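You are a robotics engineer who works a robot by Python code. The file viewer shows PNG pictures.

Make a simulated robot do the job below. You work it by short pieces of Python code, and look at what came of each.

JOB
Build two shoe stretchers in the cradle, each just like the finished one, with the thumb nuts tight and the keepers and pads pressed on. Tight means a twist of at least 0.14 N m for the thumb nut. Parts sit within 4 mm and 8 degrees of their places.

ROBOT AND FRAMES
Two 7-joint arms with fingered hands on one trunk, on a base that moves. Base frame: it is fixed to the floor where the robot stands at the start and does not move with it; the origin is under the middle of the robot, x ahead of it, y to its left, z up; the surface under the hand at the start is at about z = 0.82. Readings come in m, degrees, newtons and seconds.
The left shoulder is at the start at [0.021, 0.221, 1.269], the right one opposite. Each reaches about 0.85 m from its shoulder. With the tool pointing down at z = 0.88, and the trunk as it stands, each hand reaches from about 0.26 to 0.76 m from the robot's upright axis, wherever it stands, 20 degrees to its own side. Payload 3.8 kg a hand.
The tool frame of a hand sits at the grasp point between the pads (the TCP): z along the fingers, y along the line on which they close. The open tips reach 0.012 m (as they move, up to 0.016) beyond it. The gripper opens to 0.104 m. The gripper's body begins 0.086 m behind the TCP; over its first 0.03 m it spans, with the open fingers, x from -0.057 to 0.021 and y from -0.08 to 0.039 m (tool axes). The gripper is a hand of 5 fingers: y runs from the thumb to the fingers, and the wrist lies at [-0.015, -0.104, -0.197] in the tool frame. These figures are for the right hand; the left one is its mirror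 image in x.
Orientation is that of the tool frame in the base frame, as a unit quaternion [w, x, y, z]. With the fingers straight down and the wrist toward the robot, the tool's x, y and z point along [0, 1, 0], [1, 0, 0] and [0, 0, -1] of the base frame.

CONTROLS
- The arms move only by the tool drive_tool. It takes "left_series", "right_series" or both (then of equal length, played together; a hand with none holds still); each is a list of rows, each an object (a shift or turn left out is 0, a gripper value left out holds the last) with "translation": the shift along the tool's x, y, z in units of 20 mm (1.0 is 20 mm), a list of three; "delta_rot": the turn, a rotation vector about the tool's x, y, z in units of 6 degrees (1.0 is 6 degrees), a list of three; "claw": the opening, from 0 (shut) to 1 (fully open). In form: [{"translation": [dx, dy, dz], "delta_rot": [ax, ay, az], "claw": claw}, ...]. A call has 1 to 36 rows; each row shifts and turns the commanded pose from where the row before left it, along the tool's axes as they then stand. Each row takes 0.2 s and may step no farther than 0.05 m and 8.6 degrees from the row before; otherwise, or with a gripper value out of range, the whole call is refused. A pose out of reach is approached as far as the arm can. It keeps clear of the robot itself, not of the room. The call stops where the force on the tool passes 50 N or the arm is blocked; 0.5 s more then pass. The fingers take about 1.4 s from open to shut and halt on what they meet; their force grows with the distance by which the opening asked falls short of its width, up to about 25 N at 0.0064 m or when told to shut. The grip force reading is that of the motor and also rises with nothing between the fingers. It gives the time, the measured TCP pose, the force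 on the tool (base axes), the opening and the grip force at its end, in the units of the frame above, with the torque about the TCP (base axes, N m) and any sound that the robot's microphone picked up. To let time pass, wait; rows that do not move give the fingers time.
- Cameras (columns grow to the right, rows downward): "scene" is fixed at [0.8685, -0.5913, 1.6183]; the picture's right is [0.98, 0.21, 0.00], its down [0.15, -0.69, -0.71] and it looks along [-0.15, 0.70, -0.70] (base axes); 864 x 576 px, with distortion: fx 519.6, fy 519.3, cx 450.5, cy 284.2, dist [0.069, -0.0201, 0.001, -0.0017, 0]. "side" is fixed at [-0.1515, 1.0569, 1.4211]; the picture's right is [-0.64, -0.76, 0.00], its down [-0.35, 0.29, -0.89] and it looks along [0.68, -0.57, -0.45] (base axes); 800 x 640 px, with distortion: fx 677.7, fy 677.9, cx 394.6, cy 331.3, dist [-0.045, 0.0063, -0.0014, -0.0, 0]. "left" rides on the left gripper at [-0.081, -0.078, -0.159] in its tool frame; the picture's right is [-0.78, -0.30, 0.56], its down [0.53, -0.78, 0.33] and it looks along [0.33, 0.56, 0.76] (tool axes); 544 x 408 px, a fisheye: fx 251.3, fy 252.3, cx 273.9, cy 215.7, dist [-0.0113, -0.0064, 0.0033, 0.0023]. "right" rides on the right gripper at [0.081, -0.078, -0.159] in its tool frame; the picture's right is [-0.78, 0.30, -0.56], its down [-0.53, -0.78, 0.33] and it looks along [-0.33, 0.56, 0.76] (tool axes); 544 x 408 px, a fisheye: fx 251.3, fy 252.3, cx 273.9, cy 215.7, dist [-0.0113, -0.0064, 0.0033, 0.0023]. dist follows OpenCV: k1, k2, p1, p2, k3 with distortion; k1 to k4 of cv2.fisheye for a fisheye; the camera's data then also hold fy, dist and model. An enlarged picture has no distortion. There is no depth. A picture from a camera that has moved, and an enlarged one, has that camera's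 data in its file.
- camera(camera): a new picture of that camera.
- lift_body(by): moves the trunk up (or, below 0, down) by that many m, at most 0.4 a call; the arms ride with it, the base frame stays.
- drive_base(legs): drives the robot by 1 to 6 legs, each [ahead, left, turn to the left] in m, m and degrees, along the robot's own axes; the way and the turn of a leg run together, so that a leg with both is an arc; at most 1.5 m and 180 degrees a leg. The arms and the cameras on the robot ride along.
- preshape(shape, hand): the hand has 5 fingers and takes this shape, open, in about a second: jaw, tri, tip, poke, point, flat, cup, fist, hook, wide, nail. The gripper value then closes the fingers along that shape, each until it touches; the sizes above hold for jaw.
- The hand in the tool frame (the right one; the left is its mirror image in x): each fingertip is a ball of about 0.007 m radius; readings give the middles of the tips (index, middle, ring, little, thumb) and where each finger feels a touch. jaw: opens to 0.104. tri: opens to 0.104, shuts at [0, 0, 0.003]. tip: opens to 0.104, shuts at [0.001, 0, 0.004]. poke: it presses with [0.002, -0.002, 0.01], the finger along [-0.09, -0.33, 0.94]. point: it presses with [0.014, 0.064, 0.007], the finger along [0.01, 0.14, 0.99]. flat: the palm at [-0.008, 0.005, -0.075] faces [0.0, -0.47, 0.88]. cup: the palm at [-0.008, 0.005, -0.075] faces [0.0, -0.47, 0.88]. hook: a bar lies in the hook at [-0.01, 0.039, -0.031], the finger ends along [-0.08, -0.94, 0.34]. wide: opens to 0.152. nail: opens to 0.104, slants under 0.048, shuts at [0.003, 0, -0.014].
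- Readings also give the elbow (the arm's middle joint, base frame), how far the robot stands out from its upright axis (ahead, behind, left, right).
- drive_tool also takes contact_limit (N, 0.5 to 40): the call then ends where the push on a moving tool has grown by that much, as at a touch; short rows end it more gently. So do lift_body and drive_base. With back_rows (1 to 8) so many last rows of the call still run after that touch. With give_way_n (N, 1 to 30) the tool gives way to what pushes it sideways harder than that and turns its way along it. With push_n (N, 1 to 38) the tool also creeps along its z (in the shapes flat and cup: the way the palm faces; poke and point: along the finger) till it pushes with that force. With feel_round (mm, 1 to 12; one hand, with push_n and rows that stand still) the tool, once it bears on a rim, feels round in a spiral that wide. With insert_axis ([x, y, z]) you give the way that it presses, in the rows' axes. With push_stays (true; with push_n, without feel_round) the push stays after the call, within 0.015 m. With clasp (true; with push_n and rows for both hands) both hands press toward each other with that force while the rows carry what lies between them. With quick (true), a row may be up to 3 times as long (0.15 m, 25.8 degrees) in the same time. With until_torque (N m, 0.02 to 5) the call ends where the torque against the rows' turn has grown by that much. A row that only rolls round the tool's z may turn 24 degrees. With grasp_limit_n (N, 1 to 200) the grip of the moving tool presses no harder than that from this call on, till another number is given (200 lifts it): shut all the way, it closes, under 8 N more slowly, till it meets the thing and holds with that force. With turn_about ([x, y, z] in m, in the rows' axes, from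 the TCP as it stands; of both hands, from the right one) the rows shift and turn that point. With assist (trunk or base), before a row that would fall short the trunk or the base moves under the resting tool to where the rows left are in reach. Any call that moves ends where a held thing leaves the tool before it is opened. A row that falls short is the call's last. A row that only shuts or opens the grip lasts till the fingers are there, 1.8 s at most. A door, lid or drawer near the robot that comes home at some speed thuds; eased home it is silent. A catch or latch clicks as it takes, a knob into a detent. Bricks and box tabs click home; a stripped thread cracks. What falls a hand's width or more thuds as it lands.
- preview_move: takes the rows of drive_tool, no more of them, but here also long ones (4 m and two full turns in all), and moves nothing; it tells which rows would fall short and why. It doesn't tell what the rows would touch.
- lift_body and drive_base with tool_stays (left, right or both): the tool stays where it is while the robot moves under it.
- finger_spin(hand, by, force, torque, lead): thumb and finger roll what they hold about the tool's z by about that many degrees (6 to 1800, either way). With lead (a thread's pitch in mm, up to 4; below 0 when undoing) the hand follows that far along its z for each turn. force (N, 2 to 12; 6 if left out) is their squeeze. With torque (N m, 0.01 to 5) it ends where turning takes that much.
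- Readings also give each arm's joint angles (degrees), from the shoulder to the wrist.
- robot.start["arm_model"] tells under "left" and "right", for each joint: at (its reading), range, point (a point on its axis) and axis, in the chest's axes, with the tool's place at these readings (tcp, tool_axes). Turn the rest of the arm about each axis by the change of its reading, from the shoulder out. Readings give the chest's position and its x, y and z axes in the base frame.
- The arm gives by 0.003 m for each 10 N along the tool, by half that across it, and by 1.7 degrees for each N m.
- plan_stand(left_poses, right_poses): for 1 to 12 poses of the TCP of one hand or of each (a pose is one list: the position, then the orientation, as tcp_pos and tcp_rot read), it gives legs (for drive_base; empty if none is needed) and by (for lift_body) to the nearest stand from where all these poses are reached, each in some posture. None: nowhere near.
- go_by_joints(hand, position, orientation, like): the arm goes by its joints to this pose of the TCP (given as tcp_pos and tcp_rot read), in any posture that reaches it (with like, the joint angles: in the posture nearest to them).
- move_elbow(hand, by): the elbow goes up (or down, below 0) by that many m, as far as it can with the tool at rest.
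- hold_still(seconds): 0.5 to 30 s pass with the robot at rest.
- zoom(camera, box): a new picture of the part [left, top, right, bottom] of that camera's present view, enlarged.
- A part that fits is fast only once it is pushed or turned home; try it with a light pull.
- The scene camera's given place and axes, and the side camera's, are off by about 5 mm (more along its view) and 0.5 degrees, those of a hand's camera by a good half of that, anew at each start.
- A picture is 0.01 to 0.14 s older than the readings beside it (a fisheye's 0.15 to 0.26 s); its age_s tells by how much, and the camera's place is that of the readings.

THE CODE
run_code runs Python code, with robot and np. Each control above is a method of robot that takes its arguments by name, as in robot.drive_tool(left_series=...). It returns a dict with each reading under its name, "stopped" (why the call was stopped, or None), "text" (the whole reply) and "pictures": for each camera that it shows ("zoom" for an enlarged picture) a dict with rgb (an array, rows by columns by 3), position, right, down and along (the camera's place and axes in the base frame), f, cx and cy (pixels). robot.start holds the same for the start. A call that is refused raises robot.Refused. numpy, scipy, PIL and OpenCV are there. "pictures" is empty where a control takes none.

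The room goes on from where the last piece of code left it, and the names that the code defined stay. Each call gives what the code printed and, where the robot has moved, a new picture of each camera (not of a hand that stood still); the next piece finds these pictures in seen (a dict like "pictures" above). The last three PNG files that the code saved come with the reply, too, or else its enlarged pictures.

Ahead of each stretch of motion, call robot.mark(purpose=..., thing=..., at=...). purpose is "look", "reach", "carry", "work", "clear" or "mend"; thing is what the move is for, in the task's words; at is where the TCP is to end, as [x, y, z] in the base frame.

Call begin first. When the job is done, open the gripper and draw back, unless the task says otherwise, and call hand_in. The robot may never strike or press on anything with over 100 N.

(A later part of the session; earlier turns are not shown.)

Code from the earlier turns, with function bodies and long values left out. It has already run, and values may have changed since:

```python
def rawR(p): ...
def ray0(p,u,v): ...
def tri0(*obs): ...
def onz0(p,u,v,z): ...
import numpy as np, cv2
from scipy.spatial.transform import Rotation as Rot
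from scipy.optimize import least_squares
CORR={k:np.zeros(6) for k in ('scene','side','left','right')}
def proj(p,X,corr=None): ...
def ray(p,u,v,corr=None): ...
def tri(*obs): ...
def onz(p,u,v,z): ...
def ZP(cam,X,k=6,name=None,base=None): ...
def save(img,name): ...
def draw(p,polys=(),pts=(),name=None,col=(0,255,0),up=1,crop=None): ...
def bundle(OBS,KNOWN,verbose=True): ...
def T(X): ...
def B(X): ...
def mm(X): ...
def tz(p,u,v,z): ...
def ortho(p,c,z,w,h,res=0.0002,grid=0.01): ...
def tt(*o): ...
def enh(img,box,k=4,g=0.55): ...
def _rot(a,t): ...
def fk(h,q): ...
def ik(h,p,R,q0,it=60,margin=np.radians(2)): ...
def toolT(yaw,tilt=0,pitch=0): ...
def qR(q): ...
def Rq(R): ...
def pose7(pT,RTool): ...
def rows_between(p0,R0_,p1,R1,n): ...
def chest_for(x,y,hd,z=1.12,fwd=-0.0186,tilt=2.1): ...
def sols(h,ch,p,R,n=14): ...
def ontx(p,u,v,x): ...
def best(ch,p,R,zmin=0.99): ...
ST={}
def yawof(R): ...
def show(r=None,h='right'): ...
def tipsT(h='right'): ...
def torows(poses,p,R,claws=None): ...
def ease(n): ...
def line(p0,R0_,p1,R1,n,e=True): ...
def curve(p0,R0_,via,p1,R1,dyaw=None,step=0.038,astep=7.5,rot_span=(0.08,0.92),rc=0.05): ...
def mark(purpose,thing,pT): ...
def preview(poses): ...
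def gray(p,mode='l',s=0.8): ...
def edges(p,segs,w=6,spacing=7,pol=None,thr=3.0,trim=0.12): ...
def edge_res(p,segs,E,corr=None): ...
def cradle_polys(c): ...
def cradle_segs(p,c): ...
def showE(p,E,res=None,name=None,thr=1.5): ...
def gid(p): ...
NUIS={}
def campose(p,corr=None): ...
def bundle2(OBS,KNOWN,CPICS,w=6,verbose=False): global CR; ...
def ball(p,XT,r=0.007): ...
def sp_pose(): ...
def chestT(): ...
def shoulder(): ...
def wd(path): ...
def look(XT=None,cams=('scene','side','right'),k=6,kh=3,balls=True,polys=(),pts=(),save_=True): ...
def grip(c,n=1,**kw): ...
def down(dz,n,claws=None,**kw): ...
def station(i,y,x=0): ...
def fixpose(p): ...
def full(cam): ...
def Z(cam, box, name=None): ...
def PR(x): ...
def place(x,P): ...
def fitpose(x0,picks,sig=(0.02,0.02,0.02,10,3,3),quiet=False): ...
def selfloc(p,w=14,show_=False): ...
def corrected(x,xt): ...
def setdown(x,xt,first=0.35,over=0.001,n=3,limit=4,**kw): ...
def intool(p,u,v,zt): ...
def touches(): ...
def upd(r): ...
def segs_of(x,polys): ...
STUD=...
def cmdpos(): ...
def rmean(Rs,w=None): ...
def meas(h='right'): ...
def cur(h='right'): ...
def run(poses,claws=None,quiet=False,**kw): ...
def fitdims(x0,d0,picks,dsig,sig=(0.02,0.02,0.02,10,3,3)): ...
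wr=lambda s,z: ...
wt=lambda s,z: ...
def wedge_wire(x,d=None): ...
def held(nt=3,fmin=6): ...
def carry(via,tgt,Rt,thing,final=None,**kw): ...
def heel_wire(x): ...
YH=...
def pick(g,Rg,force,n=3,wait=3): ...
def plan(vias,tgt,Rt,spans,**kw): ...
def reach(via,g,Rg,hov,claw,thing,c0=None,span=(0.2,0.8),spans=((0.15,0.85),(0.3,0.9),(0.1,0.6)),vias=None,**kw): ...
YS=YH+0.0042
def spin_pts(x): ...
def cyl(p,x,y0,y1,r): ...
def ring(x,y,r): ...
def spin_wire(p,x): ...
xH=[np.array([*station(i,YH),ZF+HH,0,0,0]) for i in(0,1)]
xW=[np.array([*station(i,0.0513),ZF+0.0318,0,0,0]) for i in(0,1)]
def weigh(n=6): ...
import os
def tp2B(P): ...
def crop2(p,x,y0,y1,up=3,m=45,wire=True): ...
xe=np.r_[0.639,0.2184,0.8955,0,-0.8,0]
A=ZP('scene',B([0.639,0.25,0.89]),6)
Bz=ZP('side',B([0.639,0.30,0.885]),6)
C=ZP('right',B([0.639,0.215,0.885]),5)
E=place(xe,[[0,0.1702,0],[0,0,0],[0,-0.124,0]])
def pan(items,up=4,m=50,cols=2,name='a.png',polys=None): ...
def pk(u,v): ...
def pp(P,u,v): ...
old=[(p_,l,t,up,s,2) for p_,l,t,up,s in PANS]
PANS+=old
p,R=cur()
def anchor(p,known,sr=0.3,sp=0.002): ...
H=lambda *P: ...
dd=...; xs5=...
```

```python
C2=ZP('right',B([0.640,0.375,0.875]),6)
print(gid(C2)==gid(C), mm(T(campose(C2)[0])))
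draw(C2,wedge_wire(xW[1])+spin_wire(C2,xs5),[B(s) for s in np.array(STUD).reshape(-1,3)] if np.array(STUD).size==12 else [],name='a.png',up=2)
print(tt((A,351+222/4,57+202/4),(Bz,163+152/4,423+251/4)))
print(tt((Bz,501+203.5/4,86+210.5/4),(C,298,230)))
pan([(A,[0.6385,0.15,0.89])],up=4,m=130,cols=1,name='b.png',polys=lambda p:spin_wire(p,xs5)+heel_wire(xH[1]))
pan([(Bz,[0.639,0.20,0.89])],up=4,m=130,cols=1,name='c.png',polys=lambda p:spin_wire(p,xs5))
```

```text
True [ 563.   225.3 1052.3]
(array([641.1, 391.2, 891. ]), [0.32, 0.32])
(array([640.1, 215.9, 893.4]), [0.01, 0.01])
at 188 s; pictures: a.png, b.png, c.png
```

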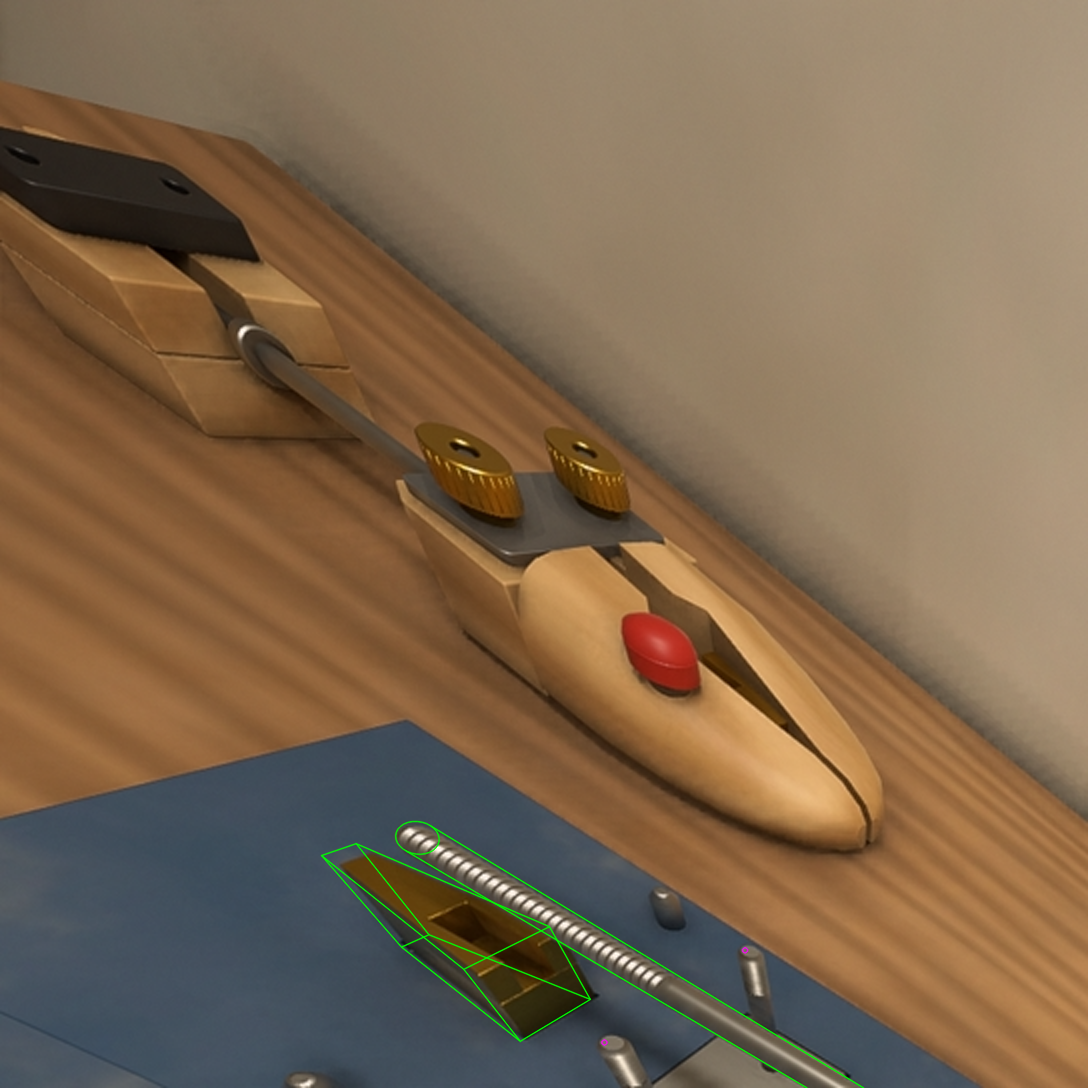

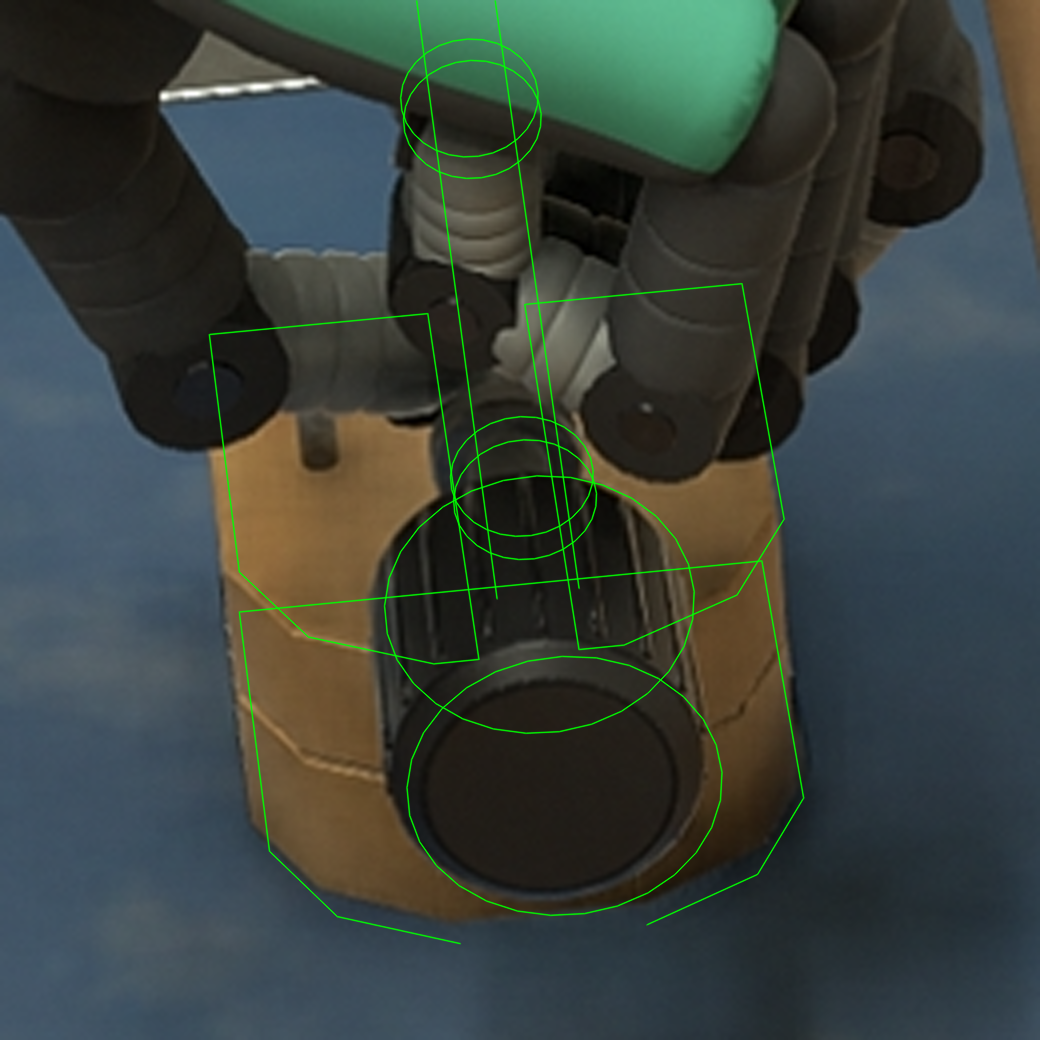

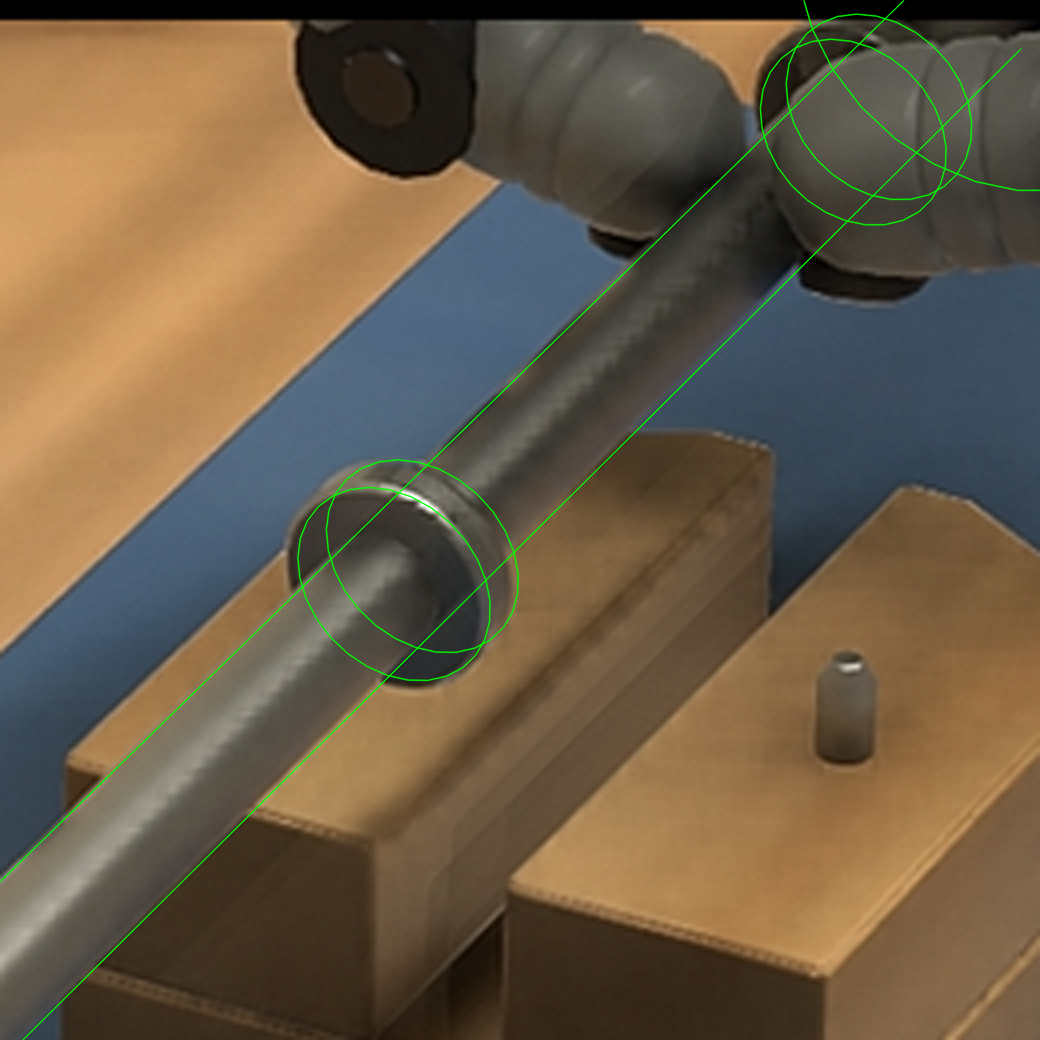

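```python
xs6=np.r_[0.6389,0.2180,0.8948,-0.75,-1.5,0]
xt=np.r_[0.6379,0.2193,0.8790,0.0,-1.8,0]
p,R=cur(); p1,R1=corrected(xs6,xt)
r=run(line(p,R,p1,R1,3))
A=ZP('scene',B([0.639,0.25,0.88]),6); Bz=ZP('side',B([0.639,0.285,0.875]),6); C=ZP('right',B([0.639,0.205,0.875]),5); C2=ZP('right',B([0.640,0.375,0.875]),6)
E=place(xt,[[0,0.1702,0],[0,0,0],[0,-0.09,0]])
pan([(A,E[0]),(A,E[2]),(Bz,E[0]+[0,0,-0.004]),(Bz,E[1])],up=3,m=80,polys=lambda p:spin_wire(p,xt))
draw(C,[],name='b.png',up=2); pan([(C2,E[0]-[0,0.01,0])],up=6,m=80,cols=1,name='c.png')
```

```text
t 189.0 stop: None | tcp [639.6 165.2 871.3] yaw 2.7 lean [0.  4.8] F [ 0.3 -0.8 -1.5] M [ 0.01  0.04 -0.04] w 0.0018 g 7.6
   q [15.0, 54.2, -15.8, 121.8, 19.3, -97.7, 85.5] elbow [ 0.53  -0.196  1.003] chest z 1.1794
   > right_touch: [[0.001, 0.0011, -0.0086], -, -, -, [0.0017, -0.0056, -0.0098]]
   > right joints allow a turn about the tool's z of: [80.0, -90.0]
at 189 s; pictures: scene, right, side, a.png, b.png, c.png
```

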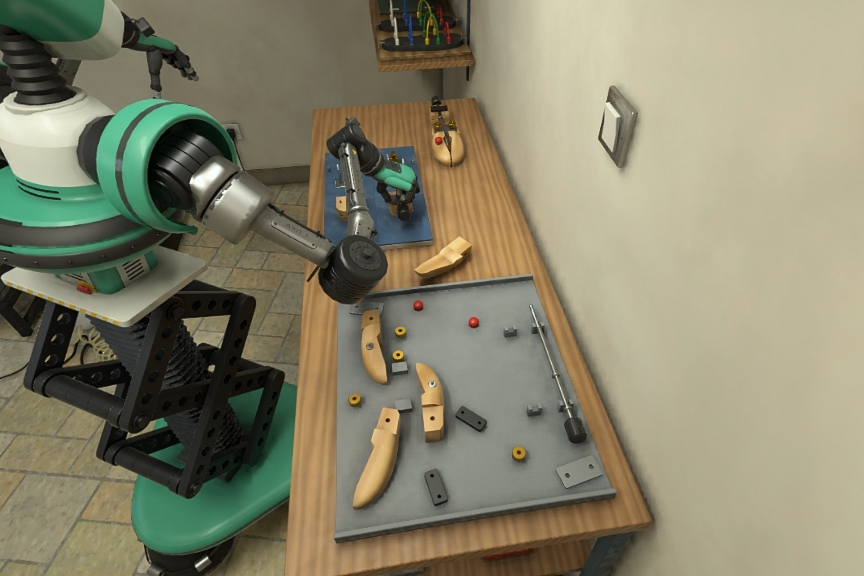

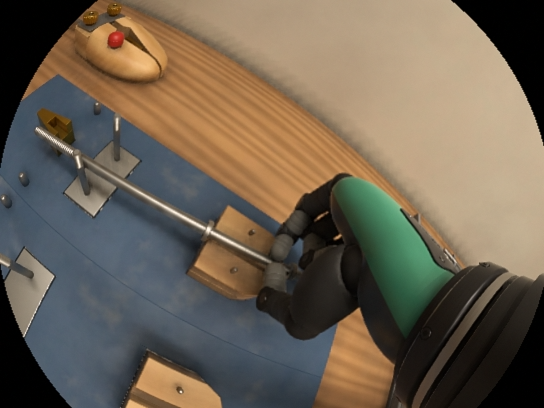

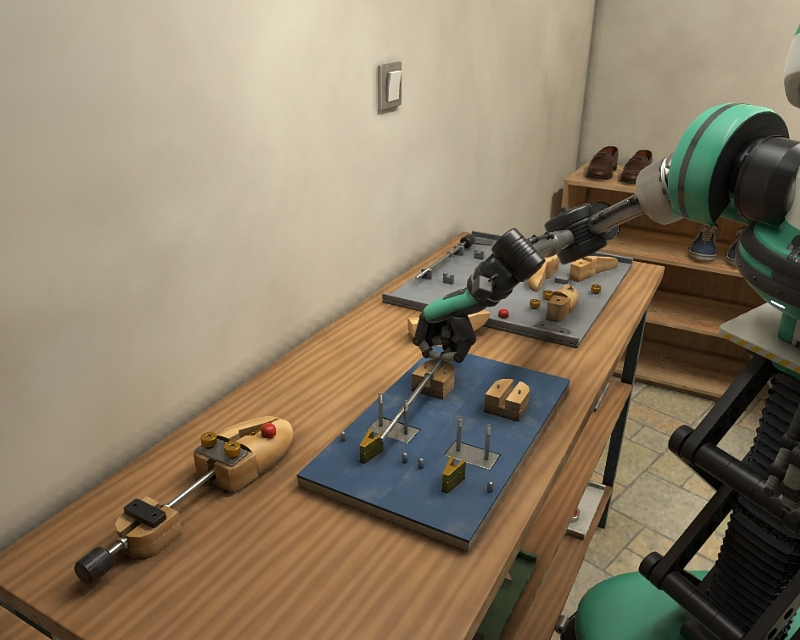

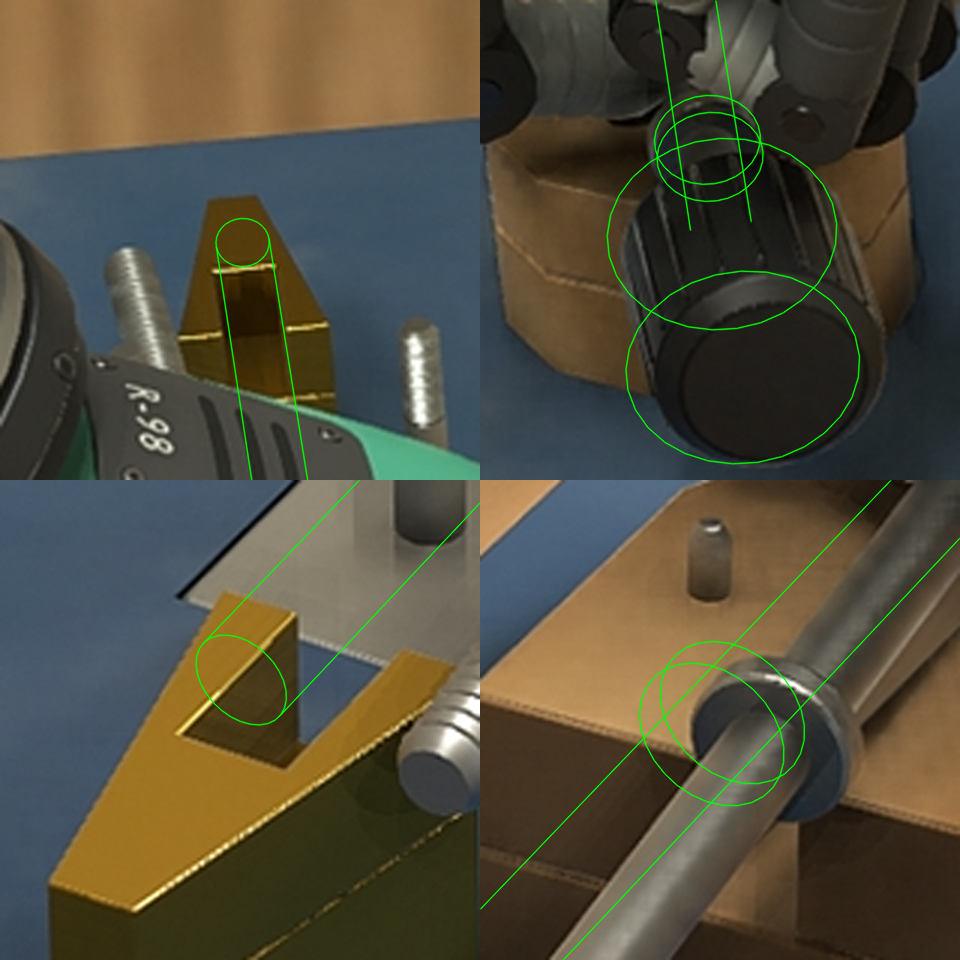

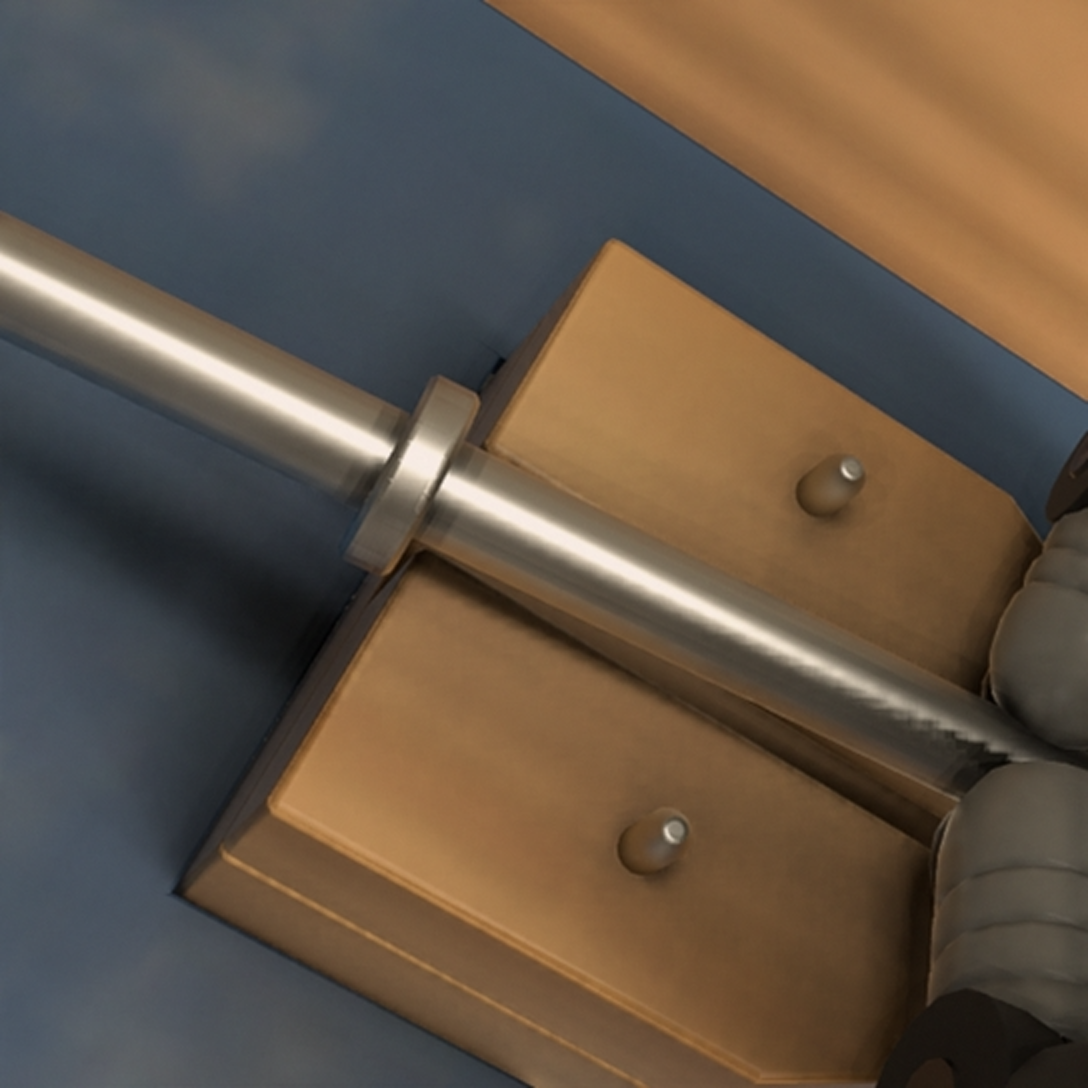

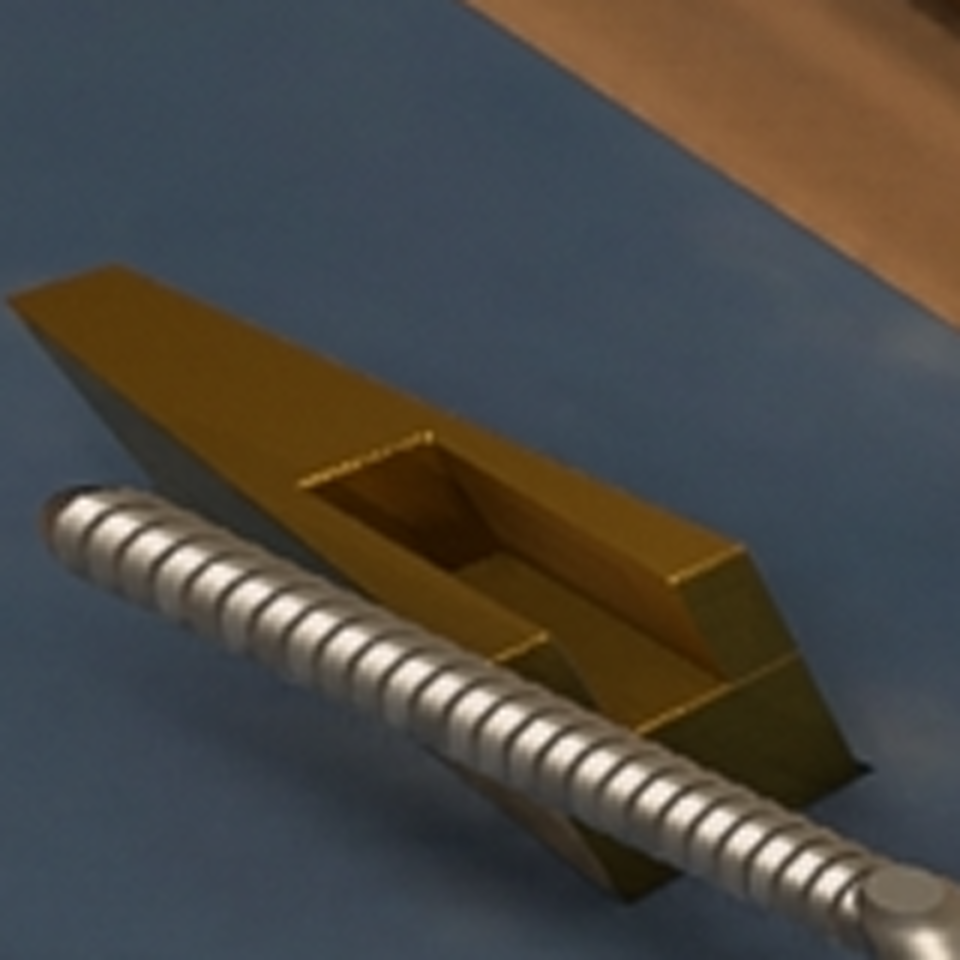

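```python
PANS.clear(); pan([(A,E[0]),(A,E[2]),(Bz,E[0]+[0,0,-0.004]),(Bz,E[1])],up=3,m=80,name='tmp.png'); os.remove('tmp.png')
anchor(C,[(H(0.0275,0,0),306,119),(H(-0.0275,0,0),134,403),(H(-0.005,0,0),207,277),(H(0.005,0,0),243,222),(H(0.017,-0.0256,0.0073),425,233.5),(H(-0.017,-0.0256,0.0073),337,415)])
xs7=fitpose(xt,[pp([0,0.1712,0],128,265),pp([0,-0.122,0],773,385),pp([0,0.1712,0],432,778),pp([0,0,0],779,740),(C,[0,0,0],206,237)],sig=(0.03,0.03,0.03,20,10,0.01))
print(mm(place(xs7,[[0,y,0] for y in(0.1712,0.104,0,-0.052,-0.068,-0.122)])))
p,R=cur(); print('in tool',mm((place(xs7,[[0,y,0] for y in(0.1702,0,-0.052,-0.068,-0.124)])-p)@R))
print(np.round(np.array(ST['right_fingertips'])*1000,1).tolist())
b=ZP('side',B([0.638,0.17,0.88]),6); c=ZP('right',B([0.638,0.165,0.88]),6)
pan([(b,[0.638,0.168,0.883])],up=5,m=100,cols=1,name='a.png'); draw(c,[],name='b.png',up=2);
```

```text
anchor [ 0.05 -0.1  -0.09] [ 1.1 -0.6  1.5] res [-1.6  0.  -0.8  0.2  3.7 -2.5 -1.4  1.3 -0.1  0.1  0.1  0.8]
pose [634.  217.9 878.4] [ 4.16 -2.68  0.  ] res [ 2.7  2.9  3.6 -2.2  0.2 -2.7 -3.4 -2.4 -3.3  3.9]
[[621.6 388.5 870.4]
 [626.5 321.5 873.6]
 [634.  217.9 878.4]
 [637.8 166.1 880.9]
 [638.9 150.2 881.6]
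 [642.8  96.4 884.2]]
in tool [[222.1  -7.2  19.3]
 [ 53.4  -3.   -2.8]
 [  1.8  -1.8  -9.5]
 [-14.   -1.4 -11.6]
 [-69.5   0.  -18.8]]
[[4.1, 5.6, -12.9], [-9.1, -3.2, -58.1], [-24.9, -4.0, -66.3], [-37.4, -5.8, -69.3], [2.3, -10.8, -15.4]]
at 189 s; pictures: a.png, b.png
```

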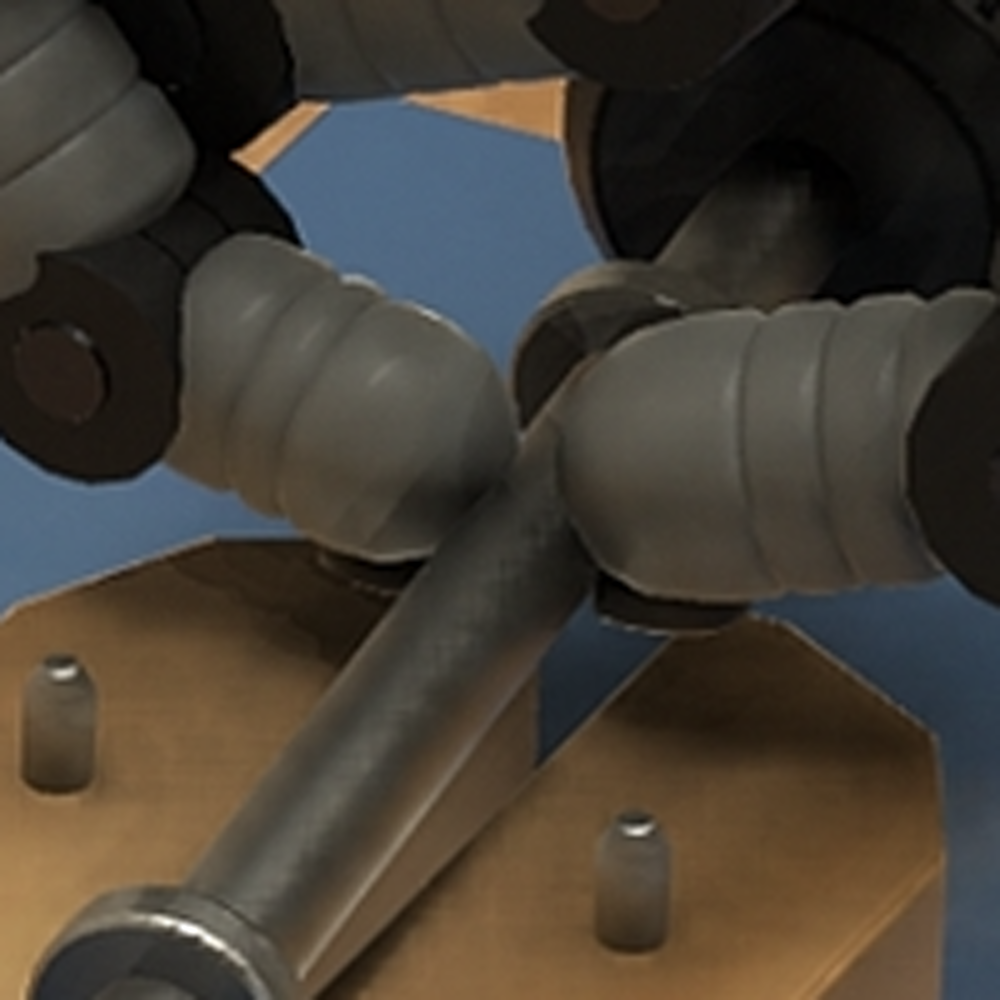

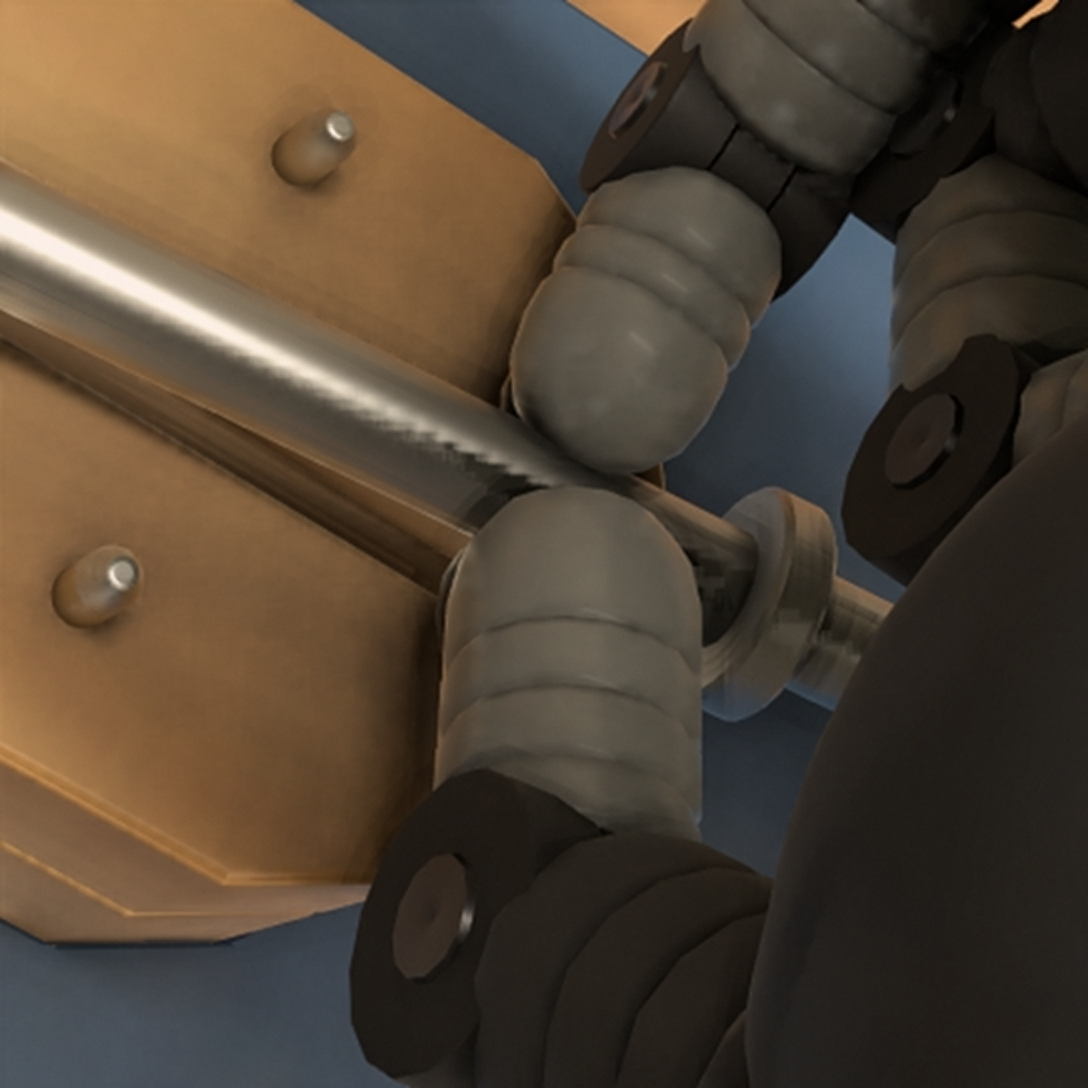

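```python
def about(P,x,yaw,slope,Pn=None,y=-0.052):
    """spindle pose with its point y at Pn"""
    z=np.r_[0,0,0,yaw,slope,0]; z[:3]=(P if Pn is None else Pn)-PR(z)@[0,y,0]; return z
P=place(xs7,[0,-0.052,0])
w1=about(P,xs7,4.0,-1.1); w2=about(P,xs7,1.8,-1.0); w3=about(P,xs7,0.0,-1.3,P+[0,0,-0.001])
w4=about(P,xs7,0.0,-2.6,P+[0,0.0002,-0.0028]); w5=about(P,xs7,0.0,-3.7,P+[0,0.0003,-0.004])
pa=[corrected(xs7,w) for w in (w1,w2,w3,w4,w5)]
print([mm(place(w,[0,0.1712,0])).tolist() for w in (w1,w2,w3,w4,w5)])
r=run(pa,contact_limit=3)
A=ZP('scene',B([0.639,0.25,0.88]),6); Bz=ZP('side',B([0.639,0.285,0.875]),6); C=ZP('right',B([0.639,0.195,0.875]),4.5); C2=ZP('right',B([0.640,0.375,0.875]),6)
E=place(w5,[[0,0.1702,0],[0,0,0],[0,-0.09,0]])
pan([(C2,E[0]-[0,0.01,0])],up=6,m=80,cols=1,name='c.png')
pan([(A,E[0]),(A,E[2]),(Bz,E[0]+[0,0,-0.000]),(Bz,E[1])],up=3,m=80)
draw(C,[],name='b.png',up=2);
```

```text
[[622.2, 388.7, 876.6], [630.7, 389.2, 877.0], [637.8, 389.3, 874.8], [637.8, 389.3, 868.0], [637.8, 389.2, 862.5]]
t 190.3 stop: None | tcp [639.2 165.3 867.4] yaw -1.4 lean [0.  3.7] F [ 0.2 -0.3 -0.8] M [ 0.02 -0.02 -0.01] w 0.0018 g 8.4
   q [17.8, 51.7, -18.0, 119.9, 17.2, -101.8, 87.2] elbow [ 0.531 -0.179  0.998] chest z 1.1794
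   > right_touch: [[0.0012, 0.0007, -0.0092], -, -, -, [0.0023, -0.0067, -0.0101]]
   > right joints allow a turn about the tool's z of: [20.0, -90.0]
at 190 s; pictures: scene, right, side, c.png, a.png, b.png
```

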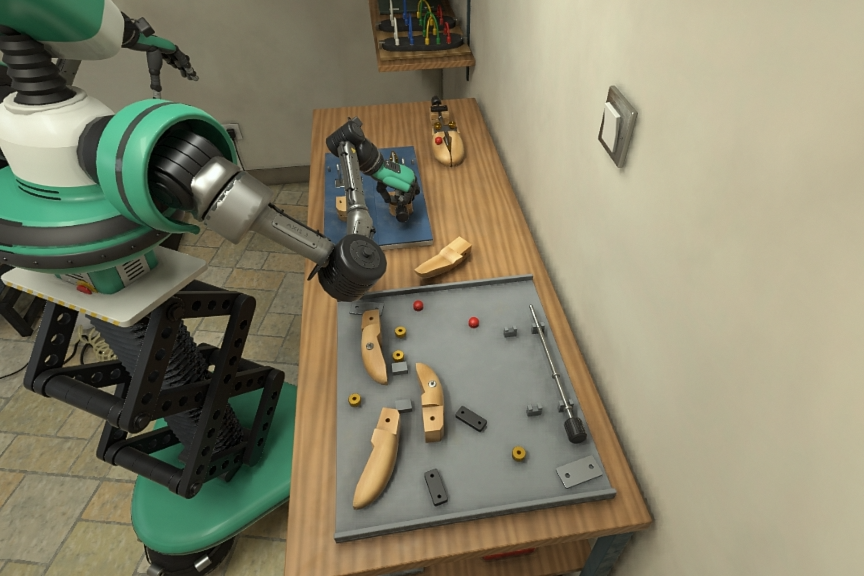

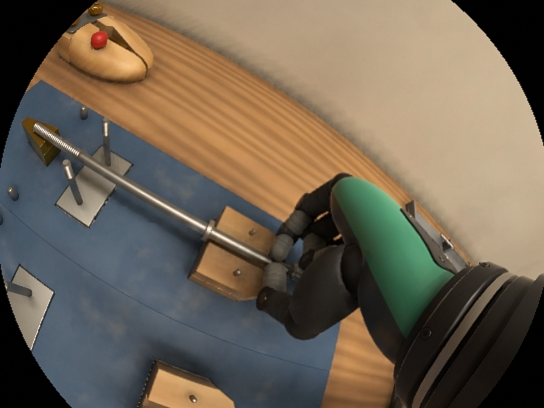

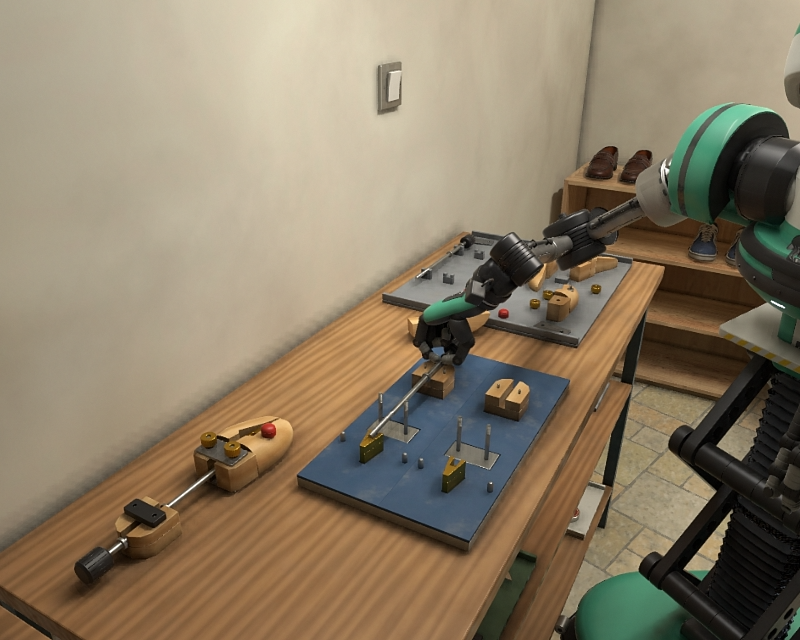

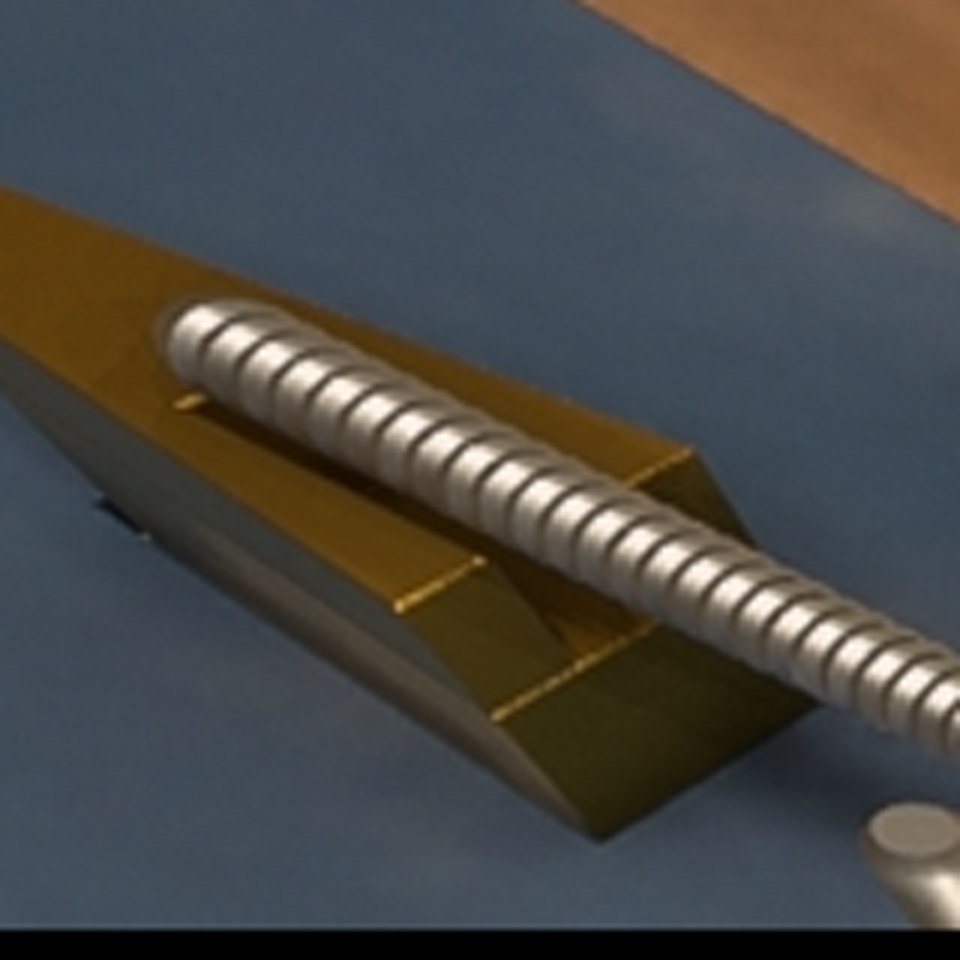

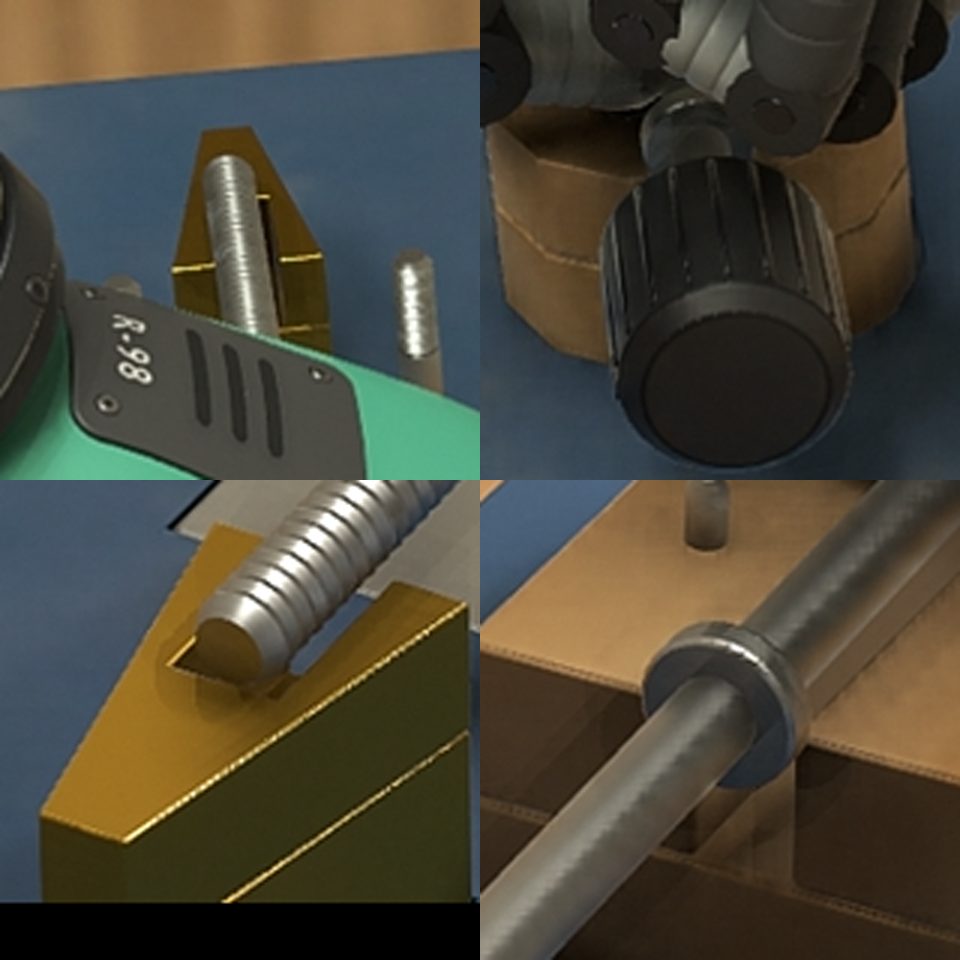

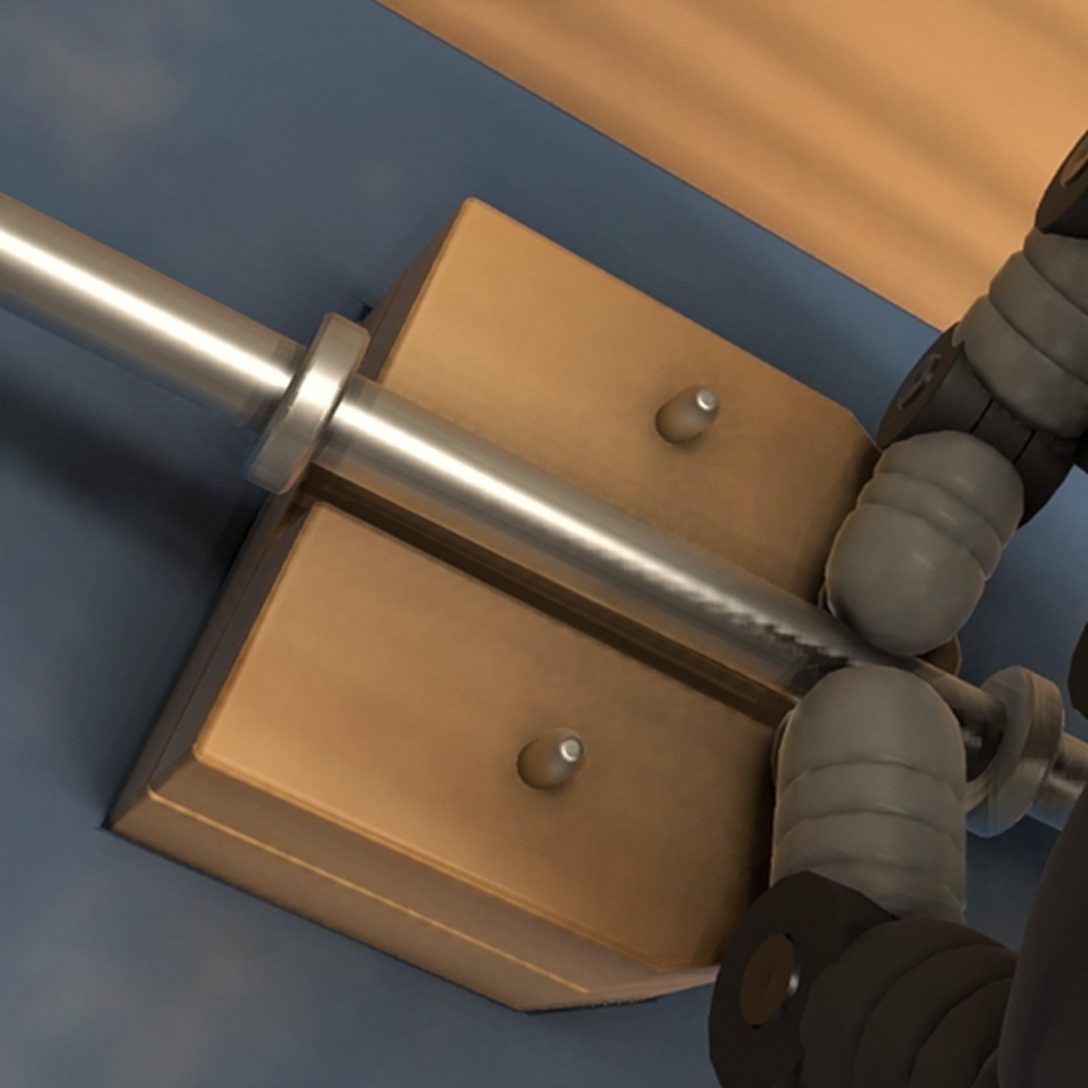

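```python
p,R=cur(); R1=Rot.from_euler('z',-0.25,degrees=True).as_matrix()@R
r=run(line(p,R,p+[0,-0.002,-0.0004],R1,2),contact_limit=3)
def spinlook(i):
    X=station(i,0)[0]
    A=ZP('scene',B([X,0.25,0.88]),6); Bz=ZP('side',B([X,0.295,0.875]),5); C=ZP('right',B([X,0.195,0.875]),4.5)
    draw(C,[],name='b.png',up=1.5)
    pan([(A,[X,0.385,0.865]),(A,[X,0.13,0.87]),(Bz,[X,0.385,0.865]),(Bz,[X,0.218,0.87])],up=3,m=70); return A,Bz,C
A,Bz,C=spinlook(1)
```

```text
t 191.2 stop: None | tcp [639.1 163.5 867.2] yaw -1.6 lean [0.  3.7] F [ 0.1 -0.4 -1.5] M [-0.03  0.01 -0.02] w 0.0018 g 8.0
   q [17.2, 52.1, -17.7, 120.2, 17.3, -101.6, 87.3] elbow [ 0.531 -0.186  0.995] chest z 1.1794
   > right_touch: [[0.001, 0.0009, -0.0091], -, -, -, [0.0018, -0.0057, -0.0103]]
   > right joints allow a turn about the tool's z of: [20.0, -250.0]
at 191 s; pictures: scene, side, b.png, a.png
```

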